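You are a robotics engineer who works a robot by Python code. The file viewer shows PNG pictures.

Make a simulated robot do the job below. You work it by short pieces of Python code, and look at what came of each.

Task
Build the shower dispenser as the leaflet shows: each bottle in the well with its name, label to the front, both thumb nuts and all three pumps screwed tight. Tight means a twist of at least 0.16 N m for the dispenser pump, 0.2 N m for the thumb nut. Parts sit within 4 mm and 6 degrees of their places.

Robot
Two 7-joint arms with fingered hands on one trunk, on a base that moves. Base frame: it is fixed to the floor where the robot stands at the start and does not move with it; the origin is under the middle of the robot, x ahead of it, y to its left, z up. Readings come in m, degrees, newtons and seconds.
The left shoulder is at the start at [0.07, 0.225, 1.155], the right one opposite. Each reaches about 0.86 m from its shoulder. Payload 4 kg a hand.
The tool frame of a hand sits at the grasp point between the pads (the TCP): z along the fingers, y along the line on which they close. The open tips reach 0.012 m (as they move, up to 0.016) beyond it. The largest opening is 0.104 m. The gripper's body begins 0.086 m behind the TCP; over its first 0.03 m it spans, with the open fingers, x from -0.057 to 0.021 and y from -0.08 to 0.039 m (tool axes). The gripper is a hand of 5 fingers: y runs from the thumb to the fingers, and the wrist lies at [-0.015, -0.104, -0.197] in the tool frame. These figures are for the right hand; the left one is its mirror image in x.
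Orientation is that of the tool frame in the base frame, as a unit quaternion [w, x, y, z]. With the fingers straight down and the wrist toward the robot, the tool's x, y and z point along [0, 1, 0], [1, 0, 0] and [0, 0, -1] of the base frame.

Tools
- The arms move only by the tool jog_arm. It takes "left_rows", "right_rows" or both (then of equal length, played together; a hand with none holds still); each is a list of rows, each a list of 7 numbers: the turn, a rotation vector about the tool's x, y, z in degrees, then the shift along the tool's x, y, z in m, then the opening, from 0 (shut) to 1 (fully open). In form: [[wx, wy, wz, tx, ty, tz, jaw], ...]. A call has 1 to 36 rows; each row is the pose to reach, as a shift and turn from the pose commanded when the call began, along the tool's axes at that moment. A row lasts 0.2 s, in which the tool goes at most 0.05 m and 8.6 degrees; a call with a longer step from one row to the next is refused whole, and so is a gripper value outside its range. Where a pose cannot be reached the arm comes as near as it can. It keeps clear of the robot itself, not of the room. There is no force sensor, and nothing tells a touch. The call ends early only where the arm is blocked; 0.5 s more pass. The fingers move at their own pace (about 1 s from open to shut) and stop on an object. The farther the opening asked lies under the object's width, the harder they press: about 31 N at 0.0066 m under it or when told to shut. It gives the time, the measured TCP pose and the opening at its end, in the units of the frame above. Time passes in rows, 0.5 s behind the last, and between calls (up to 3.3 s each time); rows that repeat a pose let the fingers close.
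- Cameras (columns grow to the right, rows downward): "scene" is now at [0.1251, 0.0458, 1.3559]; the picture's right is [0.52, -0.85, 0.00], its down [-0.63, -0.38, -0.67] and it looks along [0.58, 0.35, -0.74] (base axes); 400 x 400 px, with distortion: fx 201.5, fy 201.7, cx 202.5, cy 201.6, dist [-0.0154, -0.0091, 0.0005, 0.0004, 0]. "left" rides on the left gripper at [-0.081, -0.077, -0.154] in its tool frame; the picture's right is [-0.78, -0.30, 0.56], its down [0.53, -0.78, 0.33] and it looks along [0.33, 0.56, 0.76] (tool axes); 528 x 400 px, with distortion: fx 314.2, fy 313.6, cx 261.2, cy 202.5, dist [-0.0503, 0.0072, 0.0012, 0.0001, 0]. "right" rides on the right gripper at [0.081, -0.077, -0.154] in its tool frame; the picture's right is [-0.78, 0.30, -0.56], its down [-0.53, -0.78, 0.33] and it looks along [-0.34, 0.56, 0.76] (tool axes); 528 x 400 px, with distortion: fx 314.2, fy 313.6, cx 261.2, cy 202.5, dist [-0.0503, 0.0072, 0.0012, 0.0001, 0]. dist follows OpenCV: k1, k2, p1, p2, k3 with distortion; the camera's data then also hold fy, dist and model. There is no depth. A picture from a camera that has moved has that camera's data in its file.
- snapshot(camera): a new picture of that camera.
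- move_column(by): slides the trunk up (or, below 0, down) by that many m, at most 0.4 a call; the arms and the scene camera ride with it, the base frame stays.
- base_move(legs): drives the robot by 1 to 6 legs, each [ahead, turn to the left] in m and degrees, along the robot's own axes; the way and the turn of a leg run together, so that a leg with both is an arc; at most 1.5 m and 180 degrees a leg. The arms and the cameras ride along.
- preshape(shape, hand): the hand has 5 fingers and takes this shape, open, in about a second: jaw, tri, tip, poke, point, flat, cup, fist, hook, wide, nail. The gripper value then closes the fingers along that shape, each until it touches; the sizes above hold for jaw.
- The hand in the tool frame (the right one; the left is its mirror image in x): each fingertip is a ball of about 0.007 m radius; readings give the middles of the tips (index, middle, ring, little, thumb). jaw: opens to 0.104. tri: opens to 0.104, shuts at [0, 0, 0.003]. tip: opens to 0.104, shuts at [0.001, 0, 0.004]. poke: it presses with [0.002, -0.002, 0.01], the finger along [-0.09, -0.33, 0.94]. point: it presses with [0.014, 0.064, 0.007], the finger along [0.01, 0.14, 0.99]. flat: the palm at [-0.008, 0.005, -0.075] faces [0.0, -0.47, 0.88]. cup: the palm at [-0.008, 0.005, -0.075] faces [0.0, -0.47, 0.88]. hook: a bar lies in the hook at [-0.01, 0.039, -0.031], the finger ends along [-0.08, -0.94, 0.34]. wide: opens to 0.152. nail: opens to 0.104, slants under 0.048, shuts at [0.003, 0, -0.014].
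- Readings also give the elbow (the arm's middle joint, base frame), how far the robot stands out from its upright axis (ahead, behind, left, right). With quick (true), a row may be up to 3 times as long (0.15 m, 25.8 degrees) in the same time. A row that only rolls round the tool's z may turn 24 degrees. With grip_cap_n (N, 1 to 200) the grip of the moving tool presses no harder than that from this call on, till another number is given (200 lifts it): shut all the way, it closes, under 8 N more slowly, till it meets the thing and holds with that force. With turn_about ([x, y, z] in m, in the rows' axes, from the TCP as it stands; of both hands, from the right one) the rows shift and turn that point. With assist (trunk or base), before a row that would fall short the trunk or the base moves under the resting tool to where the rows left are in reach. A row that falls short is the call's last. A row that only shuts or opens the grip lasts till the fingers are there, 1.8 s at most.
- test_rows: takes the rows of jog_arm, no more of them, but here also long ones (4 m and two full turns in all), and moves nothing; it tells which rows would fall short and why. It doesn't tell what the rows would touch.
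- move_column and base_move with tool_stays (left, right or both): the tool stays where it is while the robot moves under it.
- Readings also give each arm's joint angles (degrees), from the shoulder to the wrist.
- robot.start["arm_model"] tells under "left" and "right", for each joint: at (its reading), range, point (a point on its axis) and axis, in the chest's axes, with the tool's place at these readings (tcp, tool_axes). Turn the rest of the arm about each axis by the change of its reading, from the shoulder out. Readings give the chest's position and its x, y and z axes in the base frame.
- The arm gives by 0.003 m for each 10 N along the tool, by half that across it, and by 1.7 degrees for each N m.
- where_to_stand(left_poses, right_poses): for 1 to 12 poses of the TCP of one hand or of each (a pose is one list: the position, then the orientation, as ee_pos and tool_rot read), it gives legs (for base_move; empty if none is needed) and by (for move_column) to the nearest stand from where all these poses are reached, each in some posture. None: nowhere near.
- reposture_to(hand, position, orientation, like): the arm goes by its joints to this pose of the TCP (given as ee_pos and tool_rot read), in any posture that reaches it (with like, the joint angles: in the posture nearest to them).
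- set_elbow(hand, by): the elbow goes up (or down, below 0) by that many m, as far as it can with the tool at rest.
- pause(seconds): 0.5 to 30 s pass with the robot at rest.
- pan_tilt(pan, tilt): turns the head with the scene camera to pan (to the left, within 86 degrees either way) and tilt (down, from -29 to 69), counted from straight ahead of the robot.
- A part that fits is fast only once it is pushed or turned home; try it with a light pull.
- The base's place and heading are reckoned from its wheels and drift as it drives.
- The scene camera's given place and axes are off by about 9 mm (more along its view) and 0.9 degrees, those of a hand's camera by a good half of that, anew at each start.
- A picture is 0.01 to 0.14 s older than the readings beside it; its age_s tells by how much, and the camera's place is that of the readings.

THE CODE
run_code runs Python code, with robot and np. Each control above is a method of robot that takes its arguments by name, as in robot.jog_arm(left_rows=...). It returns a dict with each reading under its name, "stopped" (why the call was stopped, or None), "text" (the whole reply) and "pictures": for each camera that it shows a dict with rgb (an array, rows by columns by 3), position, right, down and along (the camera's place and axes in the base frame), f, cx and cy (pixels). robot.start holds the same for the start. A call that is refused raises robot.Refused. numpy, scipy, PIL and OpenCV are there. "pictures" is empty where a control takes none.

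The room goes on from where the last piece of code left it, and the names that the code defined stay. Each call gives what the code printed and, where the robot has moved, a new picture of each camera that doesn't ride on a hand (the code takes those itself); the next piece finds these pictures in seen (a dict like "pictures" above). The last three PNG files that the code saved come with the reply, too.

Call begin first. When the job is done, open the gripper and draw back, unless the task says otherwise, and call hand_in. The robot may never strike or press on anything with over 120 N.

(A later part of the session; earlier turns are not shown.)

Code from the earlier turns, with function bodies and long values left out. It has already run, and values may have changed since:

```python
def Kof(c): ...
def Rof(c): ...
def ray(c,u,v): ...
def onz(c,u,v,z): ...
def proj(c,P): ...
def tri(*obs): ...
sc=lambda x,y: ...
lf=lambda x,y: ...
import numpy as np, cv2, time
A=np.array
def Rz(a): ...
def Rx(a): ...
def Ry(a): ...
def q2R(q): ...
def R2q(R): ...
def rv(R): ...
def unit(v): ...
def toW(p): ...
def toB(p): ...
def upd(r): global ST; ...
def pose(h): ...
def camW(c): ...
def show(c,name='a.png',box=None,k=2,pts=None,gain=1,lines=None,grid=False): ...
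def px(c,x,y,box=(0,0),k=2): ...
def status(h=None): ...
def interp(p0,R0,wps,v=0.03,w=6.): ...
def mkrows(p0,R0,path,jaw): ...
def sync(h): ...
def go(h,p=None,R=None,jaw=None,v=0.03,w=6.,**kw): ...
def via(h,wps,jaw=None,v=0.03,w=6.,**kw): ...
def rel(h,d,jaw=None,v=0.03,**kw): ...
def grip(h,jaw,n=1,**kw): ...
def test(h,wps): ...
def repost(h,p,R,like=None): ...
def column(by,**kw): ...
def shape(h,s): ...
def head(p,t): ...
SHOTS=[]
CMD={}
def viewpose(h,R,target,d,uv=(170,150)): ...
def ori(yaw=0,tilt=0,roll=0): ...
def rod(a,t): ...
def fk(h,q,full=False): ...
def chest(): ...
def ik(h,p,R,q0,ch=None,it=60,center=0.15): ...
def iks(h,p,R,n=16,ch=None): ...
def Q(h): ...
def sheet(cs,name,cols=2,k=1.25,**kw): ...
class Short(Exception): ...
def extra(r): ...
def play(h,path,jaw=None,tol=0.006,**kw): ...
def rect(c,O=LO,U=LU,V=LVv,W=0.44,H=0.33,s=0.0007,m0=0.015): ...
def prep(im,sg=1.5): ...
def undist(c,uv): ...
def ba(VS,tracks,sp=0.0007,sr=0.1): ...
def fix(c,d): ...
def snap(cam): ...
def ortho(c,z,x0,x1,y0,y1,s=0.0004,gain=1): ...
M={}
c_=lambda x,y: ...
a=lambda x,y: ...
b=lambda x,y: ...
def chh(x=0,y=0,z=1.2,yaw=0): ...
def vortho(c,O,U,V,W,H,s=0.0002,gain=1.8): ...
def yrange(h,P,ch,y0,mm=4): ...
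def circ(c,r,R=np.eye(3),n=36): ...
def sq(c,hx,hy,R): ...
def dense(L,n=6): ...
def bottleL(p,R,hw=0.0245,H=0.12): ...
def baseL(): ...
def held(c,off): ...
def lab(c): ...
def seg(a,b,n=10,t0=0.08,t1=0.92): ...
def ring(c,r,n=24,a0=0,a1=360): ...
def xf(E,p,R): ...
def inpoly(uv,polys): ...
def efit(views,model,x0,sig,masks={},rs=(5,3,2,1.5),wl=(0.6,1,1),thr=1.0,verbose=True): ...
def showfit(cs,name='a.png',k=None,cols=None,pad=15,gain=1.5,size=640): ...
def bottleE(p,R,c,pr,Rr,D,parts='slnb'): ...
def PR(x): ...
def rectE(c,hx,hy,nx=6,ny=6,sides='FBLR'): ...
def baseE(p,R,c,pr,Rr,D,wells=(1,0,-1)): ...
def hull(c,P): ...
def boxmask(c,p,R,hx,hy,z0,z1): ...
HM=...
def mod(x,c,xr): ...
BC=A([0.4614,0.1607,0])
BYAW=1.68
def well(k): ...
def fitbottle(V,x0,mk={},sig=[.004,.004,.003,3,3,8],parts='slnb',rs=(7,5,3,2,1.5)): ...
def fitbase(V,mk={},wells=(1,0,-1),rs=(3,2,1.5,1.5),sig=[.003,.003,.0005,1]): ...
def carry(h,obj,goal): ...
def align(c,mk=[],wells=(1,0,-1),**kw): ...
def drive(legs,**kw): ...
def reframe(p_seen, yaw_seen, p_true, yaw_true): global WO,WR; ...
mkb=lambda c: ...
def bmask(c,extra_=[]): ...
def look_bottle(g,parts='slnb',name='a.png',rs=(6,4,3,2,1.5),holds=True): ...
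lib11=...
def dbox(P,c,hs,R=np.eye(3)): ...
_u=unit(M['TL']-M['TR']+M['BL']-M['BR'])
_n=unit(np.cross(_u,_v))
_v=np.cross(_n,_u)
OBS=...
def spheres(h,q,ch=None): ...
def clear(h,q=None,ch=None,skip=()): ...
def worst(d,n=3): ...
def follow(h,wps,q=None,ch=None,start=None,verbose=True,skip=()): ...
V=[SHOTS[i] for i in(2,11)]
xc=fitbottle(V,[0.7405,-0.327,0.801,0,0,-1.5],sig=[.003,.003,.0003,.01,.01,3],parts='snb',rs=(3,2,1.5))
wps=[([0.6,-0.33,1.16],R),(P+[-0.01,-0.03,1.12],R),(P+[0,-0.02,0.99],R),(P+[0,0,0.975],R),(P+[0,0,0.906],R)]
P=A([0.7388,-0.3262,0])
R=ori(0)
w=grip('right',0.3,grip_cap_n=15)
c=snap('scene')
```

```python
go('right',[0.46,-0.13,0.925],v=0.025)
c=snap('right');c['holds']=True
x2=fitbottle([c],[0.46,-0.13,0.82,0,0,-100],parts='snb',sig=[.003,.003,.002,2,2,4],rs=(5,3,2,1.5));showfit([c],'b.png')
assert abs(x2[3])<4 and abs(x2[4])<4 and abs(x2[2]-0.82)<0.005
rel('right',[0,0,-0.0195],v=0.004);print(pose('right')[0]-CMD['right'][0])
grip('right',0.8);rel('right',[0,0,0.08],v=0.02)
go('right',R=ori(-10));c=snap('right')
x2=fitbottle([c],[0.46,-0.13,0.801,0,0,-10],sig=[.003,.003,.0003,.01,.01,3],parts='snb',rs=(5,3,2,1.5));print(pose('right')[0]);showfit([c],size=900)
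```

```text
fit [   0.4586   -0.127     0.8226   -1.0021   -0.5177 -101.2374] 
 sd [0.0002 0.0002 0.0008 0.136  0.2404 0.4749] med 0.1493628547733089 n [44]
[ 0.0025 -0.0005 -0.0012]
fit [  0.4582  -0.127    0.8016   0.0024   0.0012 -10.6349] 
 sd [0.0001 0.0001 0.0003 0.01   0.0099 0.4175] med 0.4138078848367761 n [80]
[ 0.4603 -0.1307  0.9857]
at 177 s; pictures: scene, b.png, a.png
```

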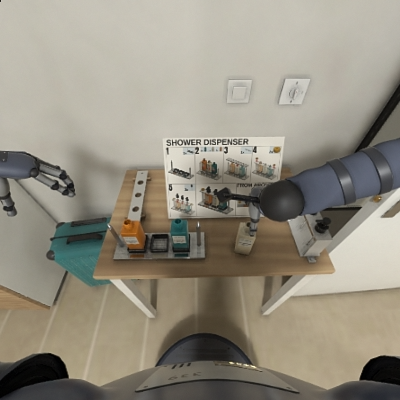

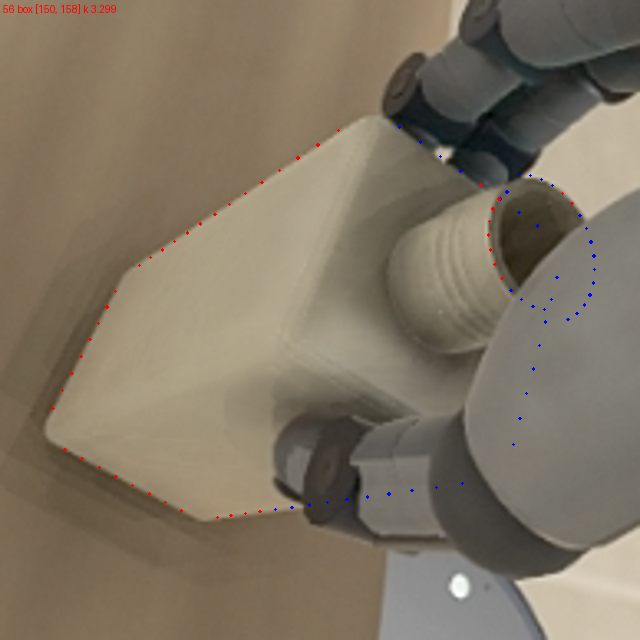

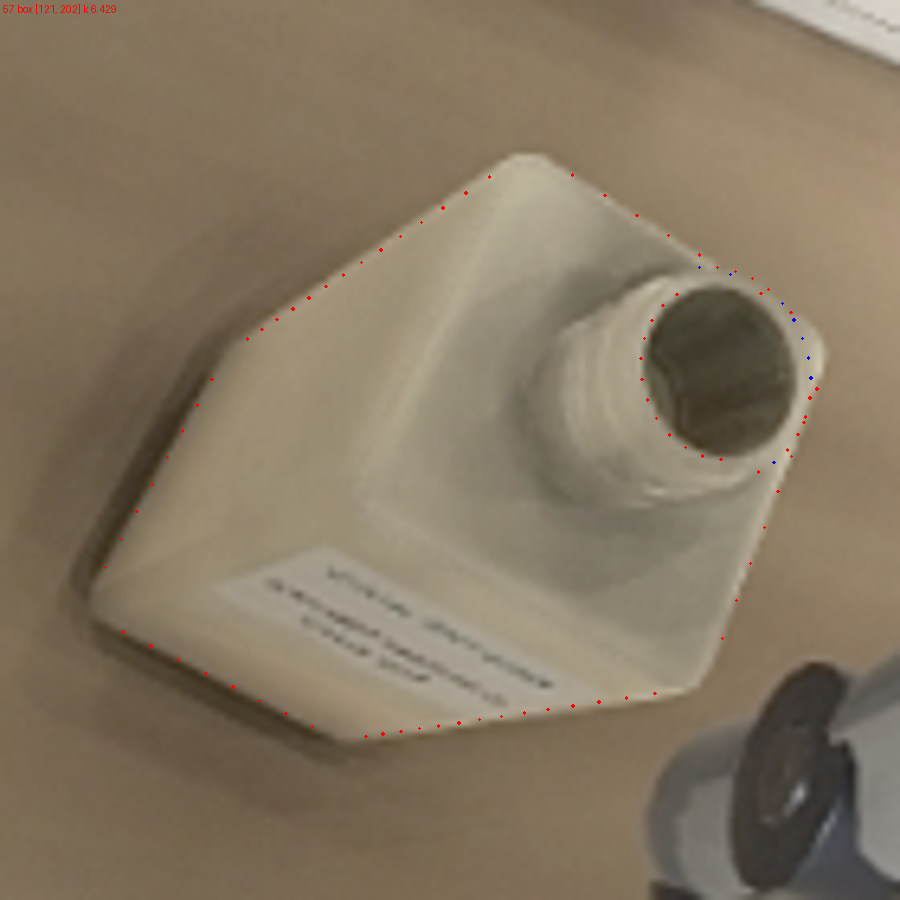

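```python
P=A([0.4582,-0.1272,0]);R=ori(-10.8)
via('right',[(P+[0,0,0.975],R),(P+[0,0,0.906],R)],v=0.015)
w=grip('right',0.3,grip_cap_n=15); print(w,ST['right_fingertips']);assert 0.04<w<0.05
rel('right',[0,0,0.03],v=0.012)
wl=[([0.33,0.36,1.05],ori(-55,10)),([0.30,0.30,0.93],ori(-55,20))]
follow('left',wl);via('left',wl)
wps=[(P+[0,0,1.09],R),(well(0)+[0,0,1.09],ori(BYAW)),(well(0)+[0,0,0.96],ori(BYAW))]
follow('right',wps+[(well(0)+[0,0,0.915],ori(BYAW))],skip=('disp',))
via('right',wps,v=0.02);print(Q('right'))
cr,cl=snap('right'),snap('left');sheet([cr,cl],'a.png',gain=1.3)
```

```text
0.0432 [[0.0095, 0.0261, 0.0044], [-0.0084, 0.0258, 0.0044], [-0.0252, -0.0063, -0.0599], [-0.0358, -0.0079, -0.0659], [-0.0002, -0.0332, 0.0031]]
   [-24  50  49 127 102 -89 -39] err 0.0 m 17 el [0.   0.49 1.06] [('palm-disp', 0.149), ('wrist-disp', 0.216), ('palm-table', 0.288)]
   [-35  28  38 129  93 -78 -60] err 0.0 m 14 el [-0.08  0.39  1.  ] [('palm-disp', 0.073), ('wrist-disp', 0.143), ('palm-table', 0.162)]
   [ 114   40 -106  130 -113   85  -78] err 0.0 m 13 el [ 0.31 -0.43  1.34] [('upper-door', 0.13), ('palm-pumps', 0.14), ('fore-door', 0.142)]
   [ 113   -9 -102   93 -105   80  -77] err 0.0 m 14 el [ 0.37 -0.16  1.36] [('upper-door', 0.144), ('fore-door', 0.156), ('palm-leaf', 0.216)]
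   [  97  -12 -111   91 -121   77  -70] err 0.0 m 11 el [ 0.39 -0.14  1.28] [('palm-leaf', 0.151), ('palm-table', 0.2), ('wrist-leaf', 0.23)]
   [  90  -12 -113   89 -127   77  -69] err 0.0 m 11 el [ 0.39 -0.14  1.23] [('palm-leaf', 0.128), ('palm-table', 0.155), ('wrist-table', 0.195)]
[  80.2   -7.5  -96.6   91.4 -136.3   90.8  -80.4]
at 190 s; pictures: scene, a.png
```

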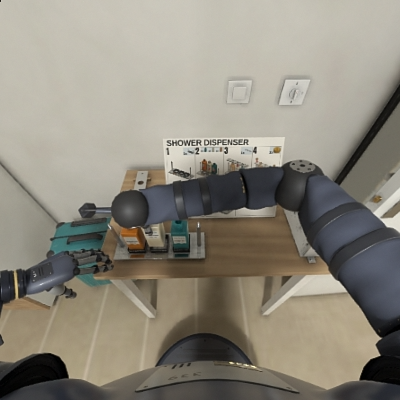

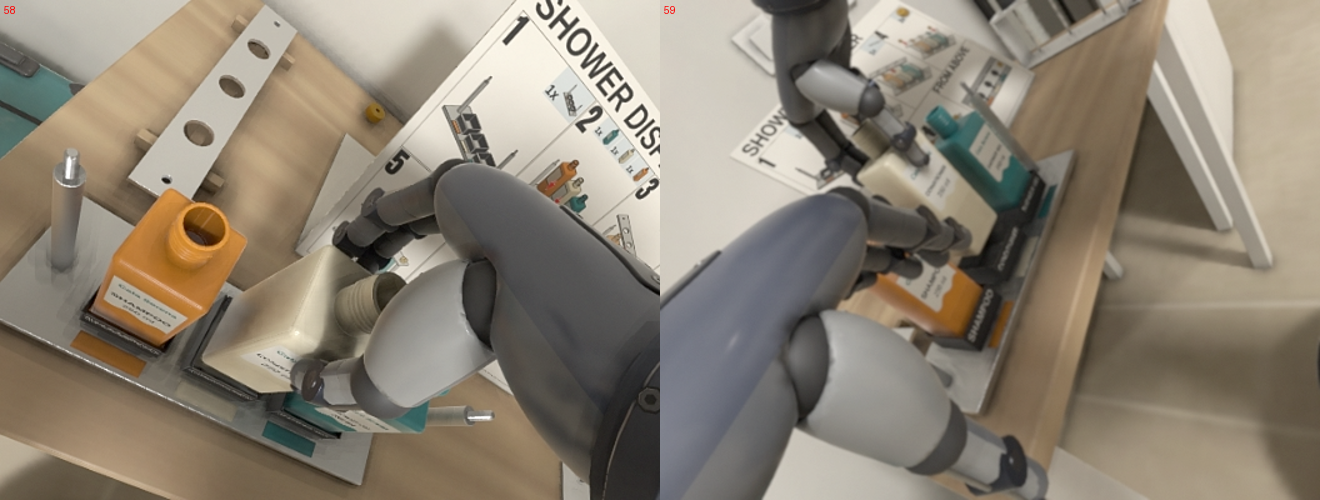

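```python
wl=[([0.31,0.30,0.93],ori(-44,14))];follow('left',wl);via('left',wl)
xb=look_bottle(np.r_[well(0)+[-0.003,0,0.855],0,0,BYAW],parts='snb');print(xb[:3]-well(0))
showfit(SHOTS[-2:],'a.png',pad=40)
```

```text
[-31  23  38 136  78 -80 -46] err 0.0 m 8 el [-0.07  0.36  0.98] [('palm-disp', 0.061), ('wrist-disp', 0.138), ('palm-table', 0.165)]
fit [0.4611 0.1616 0.8104 1.7495] 
 sd [0.0002 0.0001 0.0003 0.1358] med 0.11006100769563815 n [30]
fit [0.4638 0.1617 0.8104 1.7486] 
 sd [0.0004 0.0004 0.0004 0.1275] med 0.1468476982155829 n [39]
fit [ 0.4571  0.1634  0.8567  0.6235 -1.2922  2.3879] 
 sd [0.0001 0.0001 0.0001 0.0793 0.0924 0.4211] med 0.37758832540138015 n [52, 73]
[-0.0043  0.0027  0.8567]
at 191 s; pictures: scene, a.png
```

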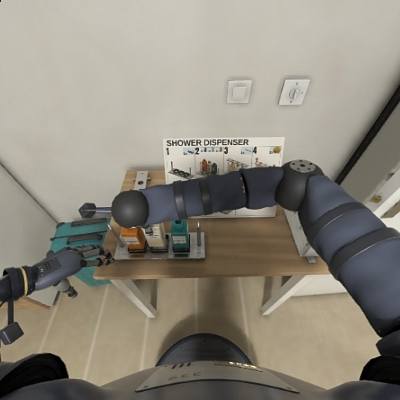

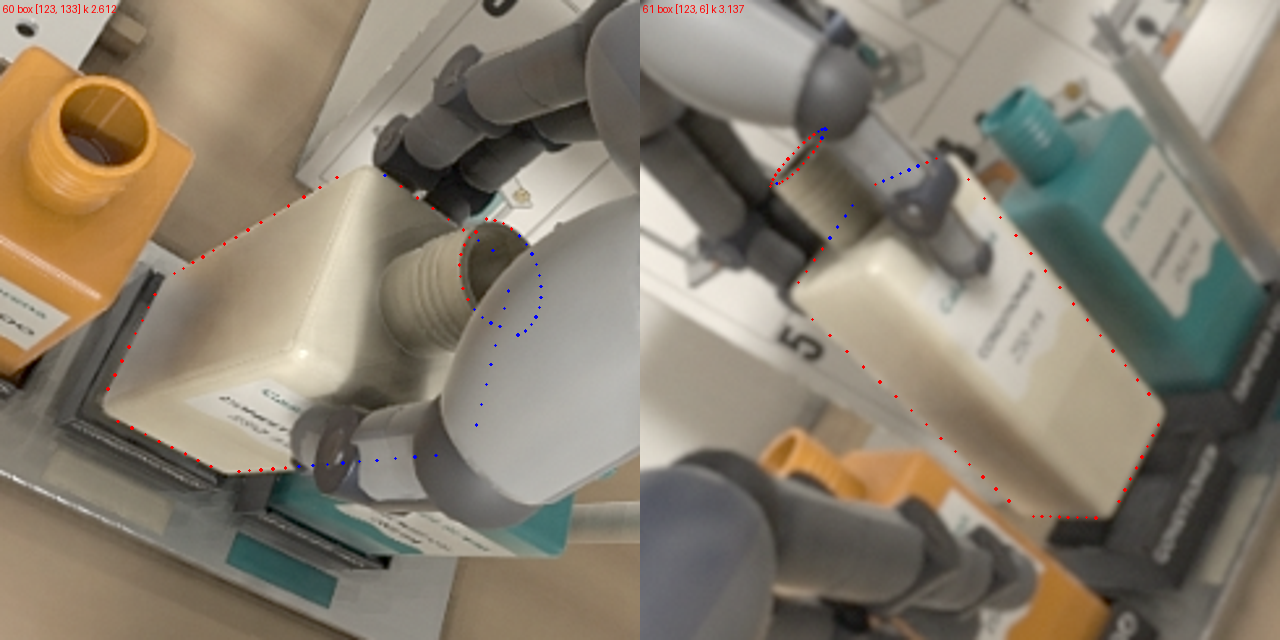

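```python
G=well(0)+[0,0,0.841]
go('right',*carry('right',PR(xb),(G,Rz(BYAW))),v=0.008)
xb=look_bottle(np.r_[G,0,0,BYAW],parts='snb',rs=(4,3,2,1.5));print(xb[:3]-well(0))
```

```text
fit [0.462  0.161  0.81   1.5532] 
 sd [0.0002 0.0002 0.0003 0.1329] med 0.08180737666484578 n [28]
fit [0.4638 0.16   0.8108 1.8657] 
 sd [0.0004 0.0004 0.0004 0.1303] med 0.0970953666289941 n [39]
fit [ 0.4633  0.1614  0.8428 -0.0393 -0.4407  2.496 ] 
 sd [0.0001 0.0001 0.0002 0.0828 0.0922 0.4152] med 0.36099929745480086 n [51, 71]
[0.0019 0.0007 0.8428]
at 192 s; pictures: scene, a.png
```

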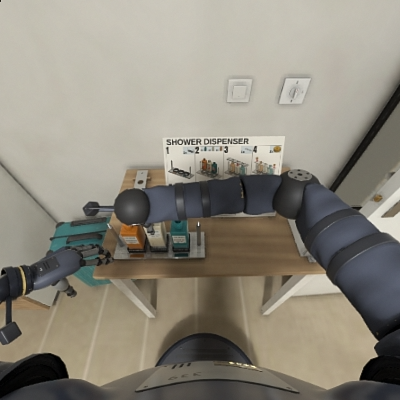

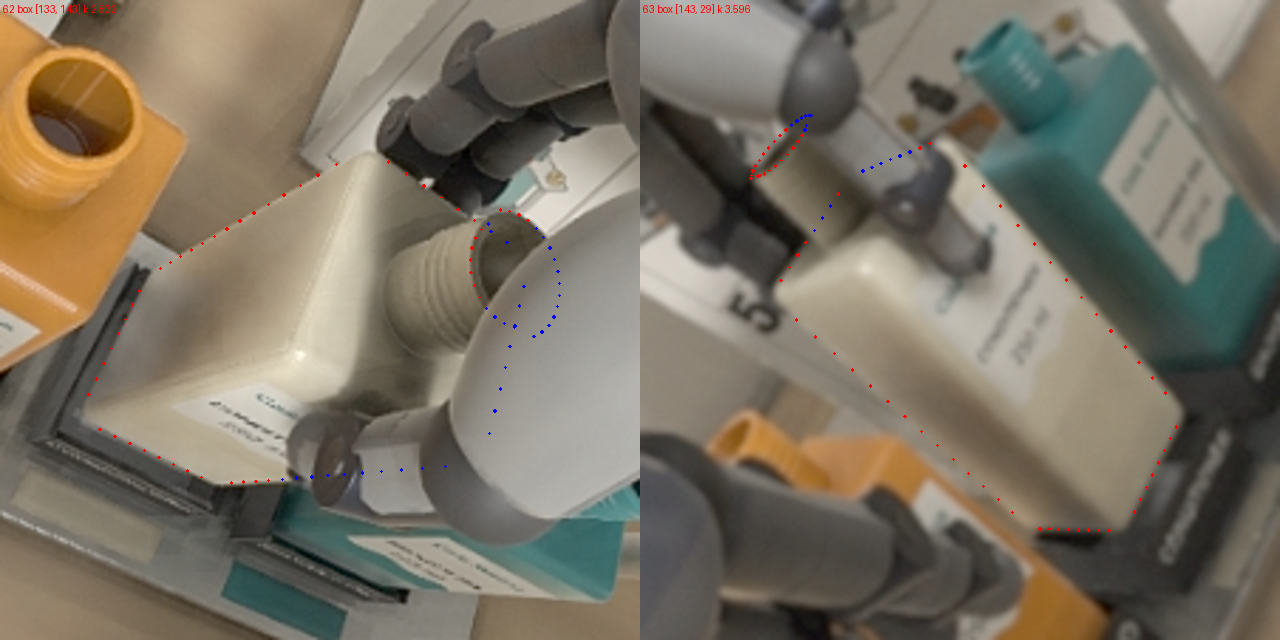

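```python
go('right',CMD['right'][0]+[-0.0015,-0.0006,-0.003],Rz(-0.5)@CMD['right'][1],v=0.01)
for dz in(-0.011,-0.016):
    rel('right',[0,0,dz],v=0.003);e=pose('right')[0]-CMD['right'][0];print(e)
    if e[2]>0.003:break
xb=look_bottle(np.r_[well(0)+[0,0,0.813],0,0,BYAW],parts='sn',rs=(4,3,2,1.5));print(xb[:3]-well(0))
```

```text
[ 0.0006  0.001  -0.0009]
[0.0014 0.0013 0.0012]
fit [0.4623 0.1622 0.8106 1.6523] 
 sd [0.0001 0.0001 0.0003 0.0868] med 0.12653657087842907 n [28]
fit [0.4639 0.1601 0.8109 1.8492] 
 sd [0.0004 0.0004 0.0004 0.1315] med 0.10128961147351306 n [39]
fit [0.4597 0.1608 0.8136 0.7545 0.4033 6.2805] 
 sd [0.0004 0.0003 0.0002 0.1718 0.1824 0.8523] med 0.3227656198225378 n [34, 51]
[-0.0017  0.0001  0.8136]
at 196 s; pictures: scene, a.png
```

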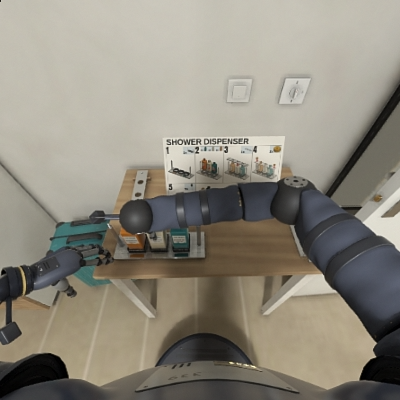

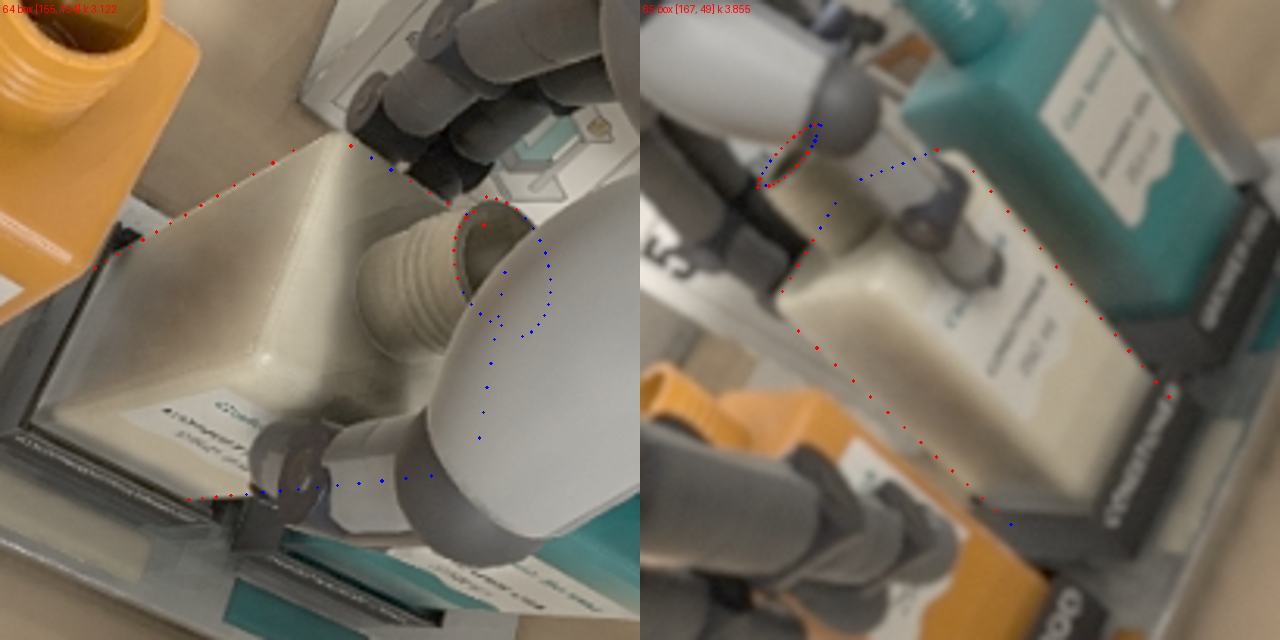

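```python
rel('right',[0,0,-0.002],v=0.003);grip('right',0.7);rel('right',[0,0,0.09],v=0.02)
xb=look_bottle(np.r_[well(0)+[0,0,0.811],0,0,BYAW],parts='sn',rs=(4,3,2,1.5),holds=False,name='b.png');print(xb[:3]-well(0))
PLACED=[-1,0,1]
lib12='''
def plateE(p,R,c,pr,Rr,D,holes=True):
    # origin: middle of the top face; long axis y
    hx,hy,th,rs_,rl,ps,sp=D;e=Rr.T@(c['position']-pr)
    E=[rectE([0,0,0],hx,hy,5,30,('F' if e[0]>-hx else '')+('B' if e[0]<hx else '')+('L' if e[1]<hy else '')+('R' if e[1]>-hy else ''))]
    s=('F' if e[0]<-hx else '')+('B' if e[0]>hx else '')+('L' if e[1]>hy else '')+('R' if e[1]<-hy else '')
    if s:E.append(rectE([0,0,-th],hx,hy,5,30,s))
    if holes:
        for y,r,n in[(ps,rs_,8),(-ps,rs_,8),(sp,rl,10),(0,rl,10),(-sp,rl,10)]:
            a0=np.degrees(np.arctan2(e[1]-y,e[0])); E.append(ring([0,y,0],r,n,a0-100,a0+120) if r==rl else ring([0,y,0],r,n))
    return xf(np.vstack(E),p,R)
'''
exec(lib12)
V=[SHOTS[i] for i in(5,6,7,13,34,58)]
def mod(x,c,xr): return plateE(A(x[:3]),Rz(x[3]),c,A(xr[:3]),Rz(xr[3]),x[4:])
x=efit(V,mod,[0.688,0.2863,0.820,-85.5,0.0235,0.152,0.004,0.0035,0.0135,0.135,0.075],[.003,.003,.003,2]+[.003]*7,{c['id']:[HM[c['cam']]] for c in V},rs=(4,3,2,1.5,1.5))
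showfit(V,cols=3,size=440);XP=x
show(SHOTS[46],'c.png',(130,0,300,230),5,gain=1.2)
```

```text
fit [0.4612 0.1609 0.8101 1.6711] 
 sd [0.0001 0.0002 0.0003 0.0836] med 0.10935790723957198 n [36]
fit [0.464  0.16   0.8109 1.8501] 
 sd [0.0004 0.0004 0.0004 0.1312] med 0.10690218829875053 n [39]
fit [0.459  0.1622 0.8116 1.0326 1.1972 2.7753] 
 sd [0.0004 0.0003 0.0002 0.149  0.1613 0.6435] med 0.4064808765349846 n [69, 70]
[-0.0024  0.0015  0.8116]
fit [  0.6897   0.2861   0.8172 -85.7635   0.0243   0.1527  -0.0002   0.0032   0.0132   0.1356   0.0753] 
 sd [0.0002 0.0001 0.0003 0.0285 0.0001 0.0002 0.0004 0.0001 0.0001 0.0002 0.0001] med 0.24854817064635326 n [116, 116, 116, 116, 89, 114]
at 199 s; pictures: scene, b.png, a.png, c.png
```

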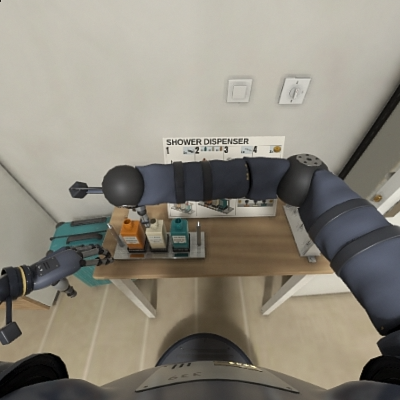

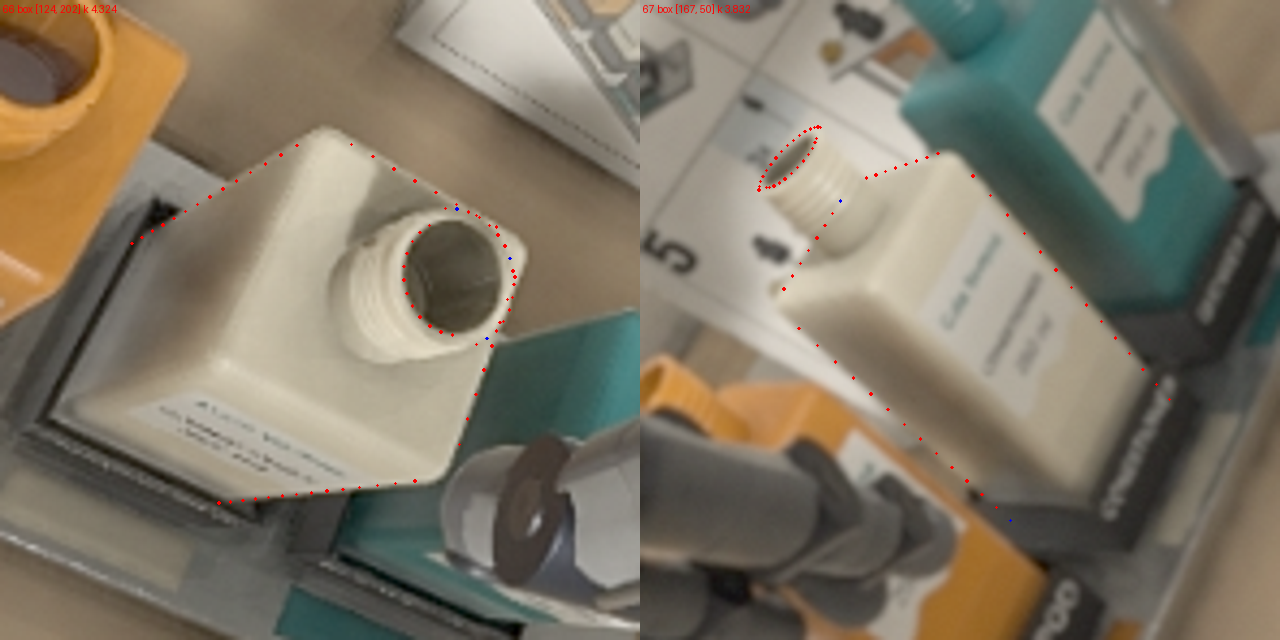

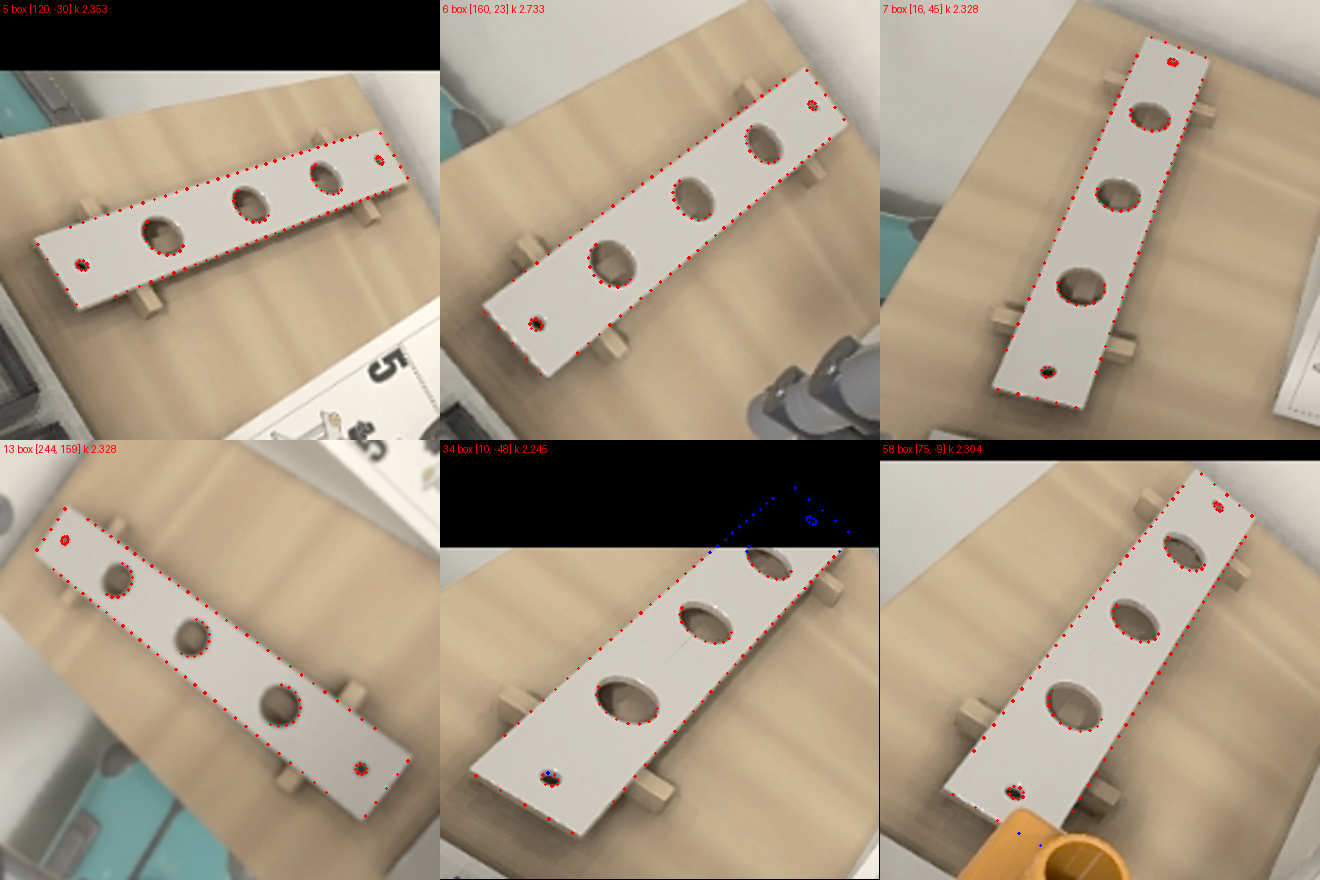

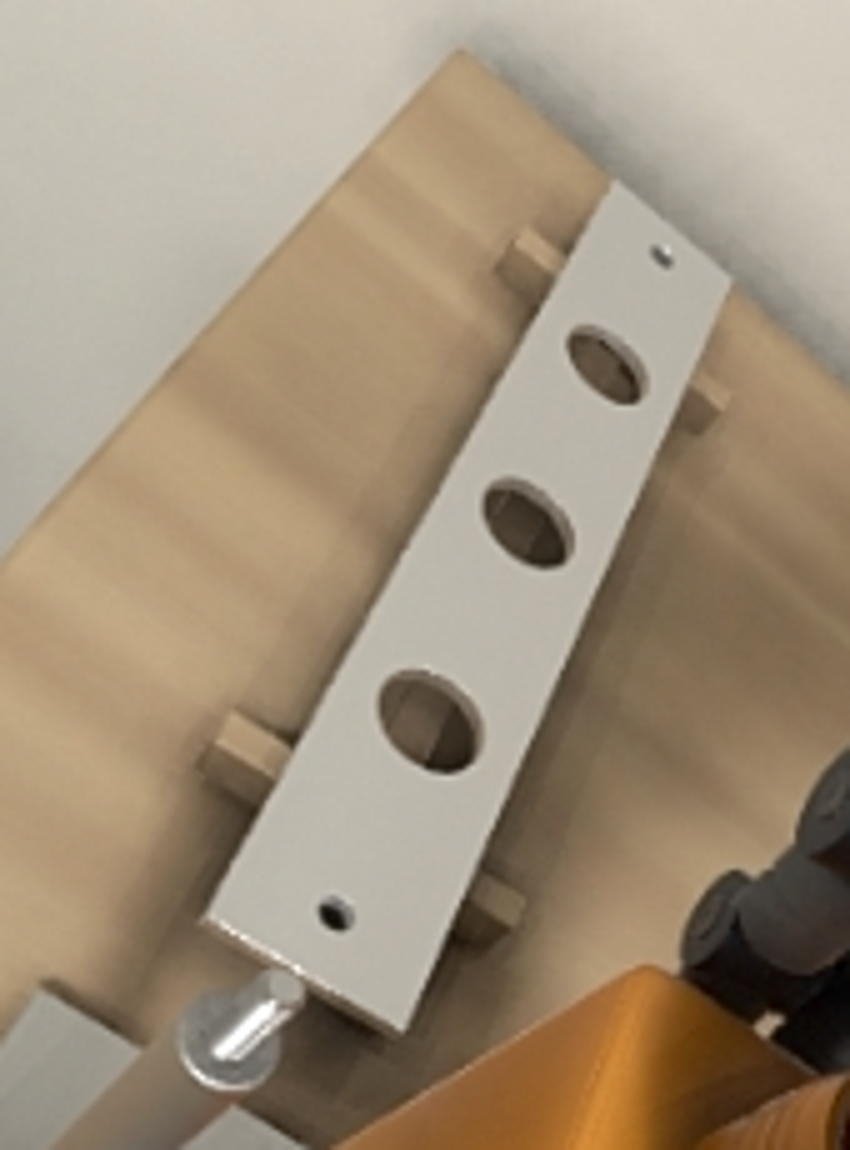

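```python
via('right',[(well(0)+[0,0,1.08],ori(0)),([0.45,-0.15,1.14],ori(10))])
shape('left','tri')
PC=A([0.6897,0.2861,0]);PY=-85.76
wps=[([0.33,0.36,1.06],ori(-60,5)),([0.45,0.36,1.12],ori(-80))]
q,e,m=follow('left',wps);via('left',wps)
for dx,z in[(0.1,1.24),(0.1,1.14),(0.15,1.2)]:
    print(dx,z)
    ch=chh(dx,0,z);st=(CMD['left'][0]+[dx,0,z-chest()[0][2]],CMD['left'][1])
    follow('left',[(PC+[0,0,1.05],ori(PY)),(PC+[0,0,0.819],ori(PY)),(PC+[0,0,1.03],ori(PY)),([0.55,0.25,1.03],ori(-45)),(BC+[0,0,1.03],ori(BYAW)),(BC+[0,0,0.935],ori(BYAW))],ch=ch,start=st,skip=('disp',))
```

```text
[-24  58  47 126 104 -90 -39] err 0.0 m 9 el [0.02 0.51 1.09] [('palm-disp', 0.075), ('wrist-disp', 0.151), ('palm-table', 0.199)]
   [-28 110  26  98 142 -70 -72] err 0.0 m 22 el [0.14 0.53 1.34] [('palm-disp', 0.161), ('wrist-disp', 0.221), ('palm-leaf', 0.29)]
0.1 1.24
   [ 70  45 -51  68 102 -92 -65] err 0.0 m 15 el [0.4  0.45 1.17] [('palm-leaf', 0.086), ('palm-wall', 0.135), ('fore-wall', 0.138)]
   [ 53  37 -55  50  99 -75 -88] err 0.0 m 27 el [0.39 0.41 1.08] [('palm-table', 0.059), ('palm-leaf', 0.075), ('wrist-table', 0.099)]
   [ 69  46 -55  68 104 -89 -67] err 0.0 m 26 el [0.4  0.45 1.17] [('palm-leaf', 0.075), ('palm-table', 0.094), ('wrist-table', 0.134)]
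   [ 56  76 -55 124  84 -59   1] err 0.0 m 20 el [0.26 0.54 1.2 ] [('palm-leaf', 0.08), ('wrist-leaf', 0.157), ('palm-wall', 0.158)]
   [  67   54  -70  143   46 -104   88] err 0.072 m 1 el [0.37 0.48 1.16] [('palm-leaf', 0.139), ('wrist-leaf', 0.218), ('palm-table', 0.258)]
   [ 58  55 -88 143  23 -93  91] err 0.072 m 1 el [0.34 0.48 1.13] [('palm-leaf', 0.119), ('palm-table', 0.164), ('wrist-leaf', 0.2)]
0.1 1.14
   [ 83  44 -55  64 106 -99 -61] err 0.0 m 14 el [0.42 0.44 1.12] [('palm-leaf', 0.086), ('palm-wall', 0.135), ('fore-wall', 0.138)]
   [ 62  45 -61  63 105 -78 -77] err 0.0 m 20 el [0.39 0.45 1.03] [('palm-table', 0.059), ('palm-leaf', 0.075), ('wrist-table', 0.099)]
   [ 84  46 -61  66 110 -95 -62] err 0.0 m 20 el [0.41 0.45 1.12] [('palm-leaf', 0.075), ('palm-table', 0.094), ('wrist-table', 0.134)]
   [ 80  75 -62 122  96 -70   3] err 0.0 m 22 el [0.27 0.54 1.13] [('palm-leaf', 0.08), ('wrist-leaf', 0.157), ('palm-wall', 0.158)]
   [ 101   54  -76  143   76 -100   93] err 0.042 m 1 el [0.37 0.48 1.19] [('palm-leaf', 0.139), ('wrist-leaf', 0.218), ('palm-table', 0.27)]
   [ 93  56 -96 143  52 -93  99] err 0.077 m 1 el [0.37 0.49 1.15] [('palm-leaf', 0.1), ('palm-table', 0.175), ('wrist-leaf', 0.179)]
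0.15 1.2
   [ 67  52 -46  83 105 -94 -56] err 0.0 m 15 el [0.42 0.48 1.13] [('palm-leaf', 0.086), ('palm-wall', 0.135), ('fore-wall', 0.138)]
   [ 48  49 -55  73 101 -72 -76] err 0.0 m 26 el [0.4  0.46 1.06] [('palm-table', 0.059), ('palm-leaf', 0.075), ('wrist-table', 0.099)]
   [ 69  55 -53  83 108 -89 -59] err 0.0 m 26 el [0.41 0.49 1.14] [('palm-leaf', 0.075), ('palm-table', 0.094), ('wrist-table', 0.134)]
   [ 60  84 -53 134  91 -60   4] err 0.0 m 10 el [0.27 0.55 1.19] [('palm-leaf', 0.08), ('wrist-leaf', 0.157), ('palm-wall', 0.158)]
   [  79   55  -68  143   63 -109   99] err 0.135 m 1 el [0.42 0.48 1.17] [('palm-leaf', 0.122), ('wrist-leaf', 0.196), ('cam-leaf', 0.223)]
   [  70   57  -96  143   28 -101  100] err 0.154 m 1 el [0.4  0.49 1.13] [('palm-leaf', 0.089), ('palm-table', 0.14), ('wrist-leaf', 0.149)]
at 207 s; pictures: scene
```

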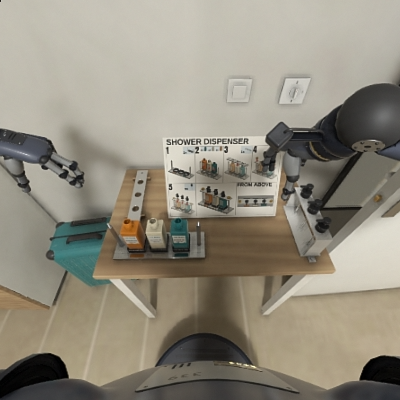

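```python
go('right',[0.42,-0.08,1.14],ori(0))
cp,cR=chest();print(Q('right'),worst(clear('right',ch=(cp+[0.12,0,0],cR))),Q('left'))
assert worst(clear('right',ch=(cp+[0.12,0,0],cR)))[0][1]>0.05
drive([[0.12,0]])
wps=[(PC+[0,0,1.05],ori(PY)),(PC+[0,0,0.88],ori(PY))]
follow('left',wps+[(PC+[0,0,0.819],ori(PY))]);r=test('left',wps+[(PC+[0,0,0.819],ori(PY))])
if 'every row' in r['text']:
    via('left',wps,jaw=0.72);status('left');c=snap('left')
    DP=A([0.024,0.1525,0.0,0.0033,0.0133,0.135,0.075])
    def mod(x,c,xr): return plateE(A(x[:3]),Rz(x[3]),c,A(xr[:3]),Rz(xr[3]),DP)
    x=efit([c],mod,[PC[0],PC[1],0.818,PY],[.004,.004,.002,2],{c['id']:[HM['left']]},rs=(6,4,3,2,1.5))
    p,R=pose('left');tips=A(ST['left_fingertips'])@R.T+p
    show(c,'a.png',k=2.4,pts=c['fit'][0],lines=[circ(t,0.007,np.linalg.svd((t-c['position'])[None])[2][[1,2,0]].T) for t in tips[[0,1,4]]])
```

```text
[ 101.3   35.5  -79.7  132.7 -108.8  100.   -86.6] [('upper-door', 0.054), ('fore-door', 0.066), ('palm-leaf', 0.182)] [  44.7   64.3  -14.8   97.3  107.2 -102.5  -50.1]
chest [0.1193 0.0005 1.2397] heading -0.12
   [ 66  48 -47  74 101 -93 -62] err 0.0 m 16 el [0.41 0.46 1.16] [('palm-leaf', 0.086), ('palm-wall', 0.135), ('fore-wall', 0.138)]
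   [ 53  45 -54  66 100 -77 -77] err 0.0 m 26 el [0.39 0.45 1.1 ] [('palm-leaf', 0.075), ('cam-disp', 0.116), ('palm-table', 0.12)]
   [ 49  41 -54  58  99 -73 -84] err 0.0 m 40 el [0.39 0.43 1.08] [('palm-table', 0.059), ('palm-leaf', 0.084), ('fore-disp', 0.09)]
every row is in reach
left fingertips at the last pose, as now bent (base frame): [[0.545, 0.528, 0.814], [0.551, 0.544, 0.813], [0.493, 0.579, 0.872], [0.495, 0.591, 0.879], [0.434, 0.571, 0.815]]
left p [0.6896 0.2874 0.8786] z [-0.001 -0.002 -1.   ] y [ 0.073 -0.997  0.002] w 0.0745 q [43.8, 38.1, -31.9, 66.3, 84.6, -87.2, -77.1] elb [0.39  0.426 1.059]
t 212.7 chest [ 0.1212 -0.0011  1.2394]
fit [  0.6909   0.2861   0.8197 -85.9716] 
 sd [0.0001 0.0001 0.0003 0.0694] med 0.42362453451390836 n [73]
at 213 s; pictures: scene, a.png
```

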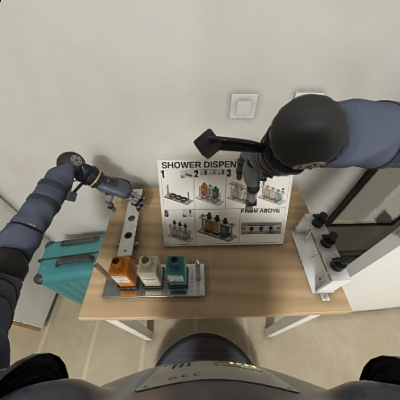

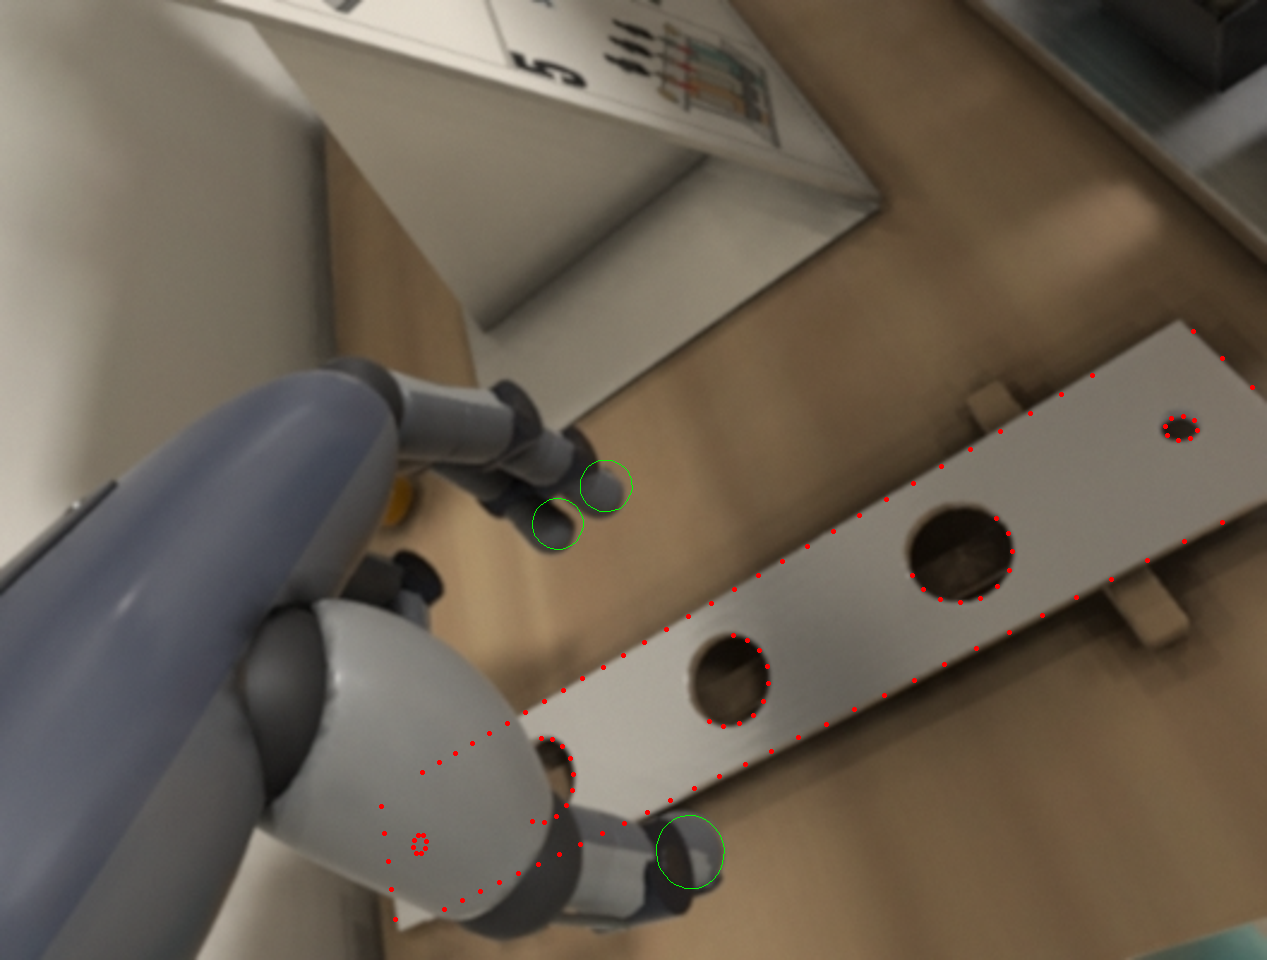

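```python
P=A([0.6905,0.2855,0])
via('left',[(P+[0,0,0.87],ori(-85.85)),(P+[0,0,0.8205],ori(-85.85))],v=0.012,jaw=0.62);status('left')
c0=snap('left')
w=grip('left',0.3,grip_cap_n=20);print(w,ST['left_fingertips']);c1=snap('left')
rel('left',[0,0,0.02],v=0.005);print(ST['left_width'],ST['left_fingertips'],pose('left')[0]-CMD['left'][0]);c2=snap('left')
HLP=[[(0,222),(90,158),(150,141),(175,150),(245,185),(270,215),(262,240),(225,250),(170,243),(203,250),(250,280),(300,290),(305,330),(270,365),(200,387),(108,347),(70,400),(0,400)]]
def fitplate(V,x0,sig=[.004,.004,.004,3,3,3],rs=(6,4,3,2,1.5),mk={},holes=True):
    def mod(x,c,xr): return plateE(*PR(x),c,*PR(xr),DP,holes)
    return efit(V,mod,x0,sig,{c['id']:(HLP if c['cam']=='left' else [HM['right']])+mk.get(c['id'],[]) for c in V},rs=rs)
for c,z in((c0,0),(c1,0),(c2,0.02)): x=fitplate([c],[P[0],P[1],0.819+z,0,0,-85.85])
sheet([c0,c1,c2,snap('scene')],'a.png',gain=1.4)
```

```text
left p [0.6909 0.2864 0.8186] z [-0.001 -0.002 -1.   ] y [ 0.073 -0.997  0.002] w 0.0644 q [41.7, 34.6, -32.8, 58.2, 82.8, -82.6, -84.3] elb [0.393 0.403 1.042]
t 214.4 chest [ 0.1212 -0.001   1.2394]
0.0401 [[-0.0083, 0.0286, 0.0048], [0.0093, 0.0281, 0.0041], [0.0249, -0.0068, -0.06], [0.0368, -0.0076, -0.0661], [-0.0006, -0.0295, 0.0032]]
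0.0393 [[-0.0083, 0.0286, 0.0048], [0.0093, 0.0281, 0.0041], [0.0252, -0.0054, -0.0646], [0.037, -0.0051, -0.0715], [-0.0006, -0.0295, 0.0032]] [ 0.002  -0.0002 -0.0019]
fit [  0.6918   0.2869   0.8182   0.2878  -4.8657 -85.8548] 
 sd [0.0001 0.0001 0.0002 0.0855 0.4541 0.0468] med 0.38470560212148897 n [69]
fit [  0.6913   0.2879   0.8179   0.2431  -4.5998 -85.9009] 
 sd [0.0001 0.0001 0.0002 0.0843 0.458  0.0458] med 0.39221548537450446 n [69]
fit [  0.6906   0.2872   0.8376  -0.3266  -4.5305 -85.5147] 
 sd [0.0001 0.0001 0.0002 0.0867 0.4349 0.0477] med 0.31426200821586814 n [69]
at 217 s; pictures: scene, a.png
```

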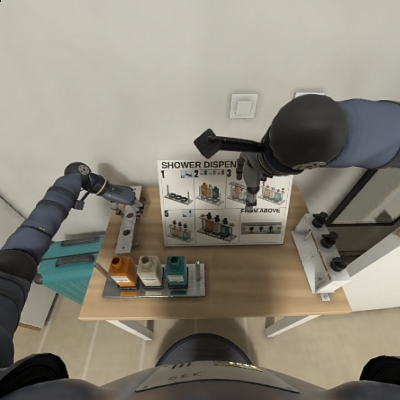

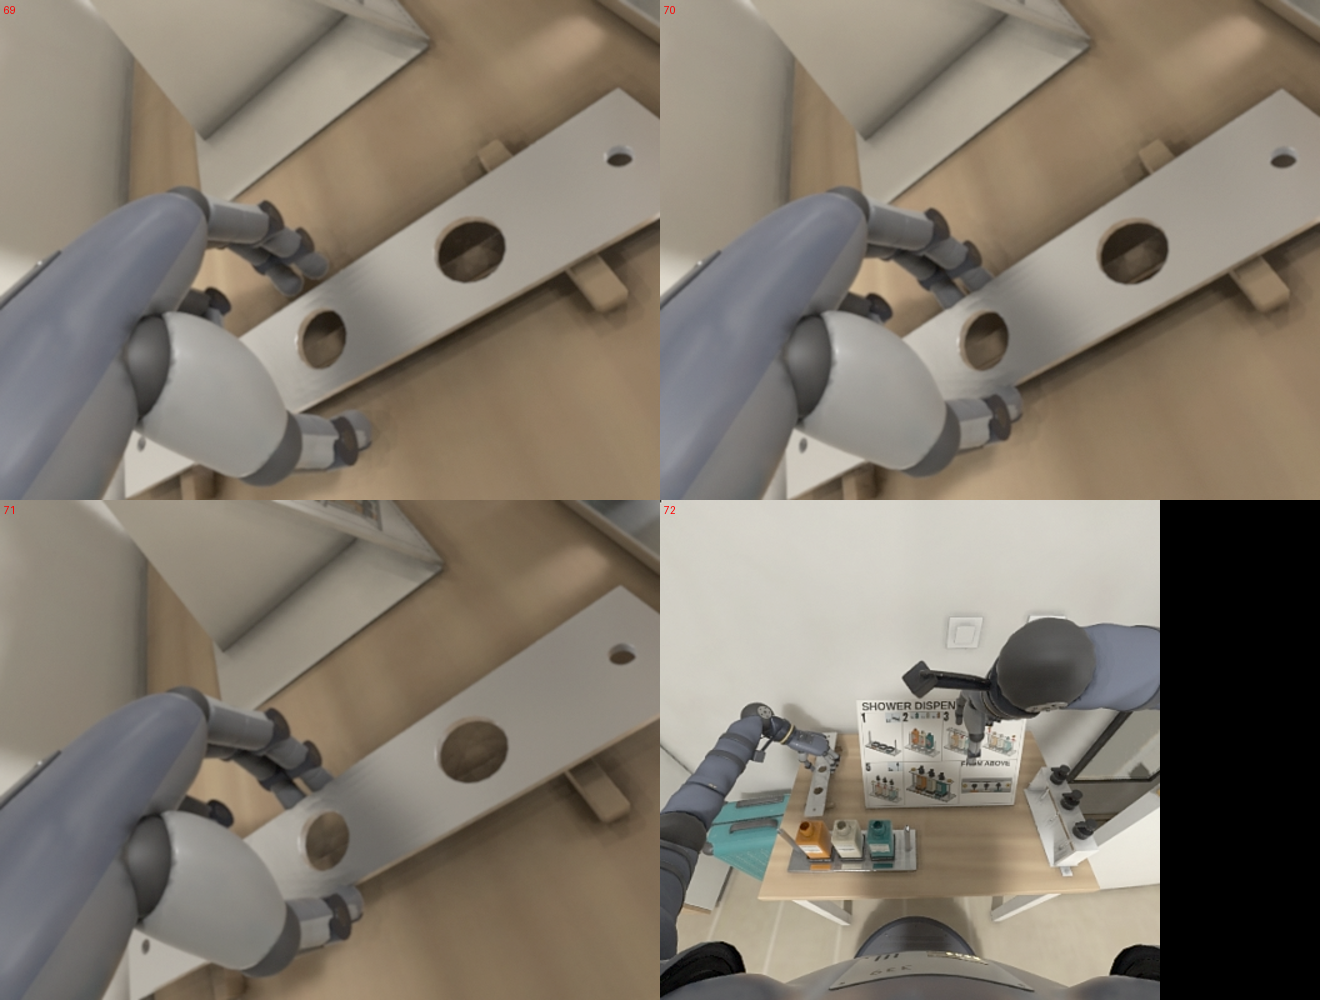

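```python
go('left',P+[0,0,1.03],v=0.02);print(ST['left_width'])
go('right',[0.54,-0.14,1.14],ori(0))
drive([[-0.14,0]]);status()
wps=[([0.50,0.23,1.03],ori(-45)),(BC+[0,0,1.03],ori(BYAW)),(BC+[0,0,0.975],ori(BYAW))]
follow('left',wps+[(BC+[0,0,0.935],ori(BYAW))],skip=('disp',));r=test('left',wps+[(BC+[0,0,0.935],ori(BYAW))])
c=snap('left');p,R=pose('left');x=fitplate([c],np.r_[p-[0,0,0.0005],0,-4,-85.6]);show(c,'a.png',k=2)
```

```text
0.0393
chest [-0.0156  0.0009  1.2406] heading -0.17
left p [0.5534 0.286  1.026 ] z [-0.004 -0.002 -1.   ] y [ 0.073 -0.997  0.002] w 0.0389 q [55.8, 41.1, -29.6, 74.4, 89.0, -99.8, -63.3] elb [0.274 0.437 1.112]
right p [ 0.4049 -0.1383  1.1374] z [-0.002 -0.    -1.   ] y [ 1.     0.    -0.002] w 0.0738 q [99.9, 48.6, -78.0, 136.6, -108.5, 96.4, -95.3] elb [ 0.277 -0.457  1.285]
t 221.6 chest [-0.0156  0.0009  1.2406]
   [ 48  58 -39 112  77 -73  -3] err 0.0 m 23 el [0.21 0.5  1.13] [('palm-leaf', 0.138), ('wrist-leaf', 0.215), ('palm-table', 0.267)]
   [ 61  47 -60 130  43 -97  70] err 0.0 m 14 el [0.27 0.46 1.13] [('palm-leaf', 0.162), ('wrist-leaf', 0.243), ('palm-table', 0.27)]
   [ 59  49 -70 129  37 -89  74] err 0.0 m 14 el [0.26 0.46 1.13] [('palm-leaf', 0.159), ('palm-table', 0.215), ('wrist-leaf', 0.24)]
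   [ 56  49 -73 126  31 -84  75] err 0.0 m 18 el [0.25 0.46 1.12] [('palm-leaf', 0.139), ('palm-table', 0.175), ('wrist-table', 0.215)]
every row is in reach
left fingertips at the last pose, as now bent (base frame): [[0.54, 0.315, 0.933], [0.525, 0.32, 0.933], [0.499, 0.297, 1.002], [0.487, 0.3, 1.008], [0.513, 0.264, 0.934]]
fit [  0.5535   0.2872   1.026    0.3111  -2.6857 -86.0727] 
 sd [0.0001 0.0001 0.0002 0.0997 0.427  0.0532] med 0.29361711202179386 n [58]
at 222 s; pictures: scene, a.png
```

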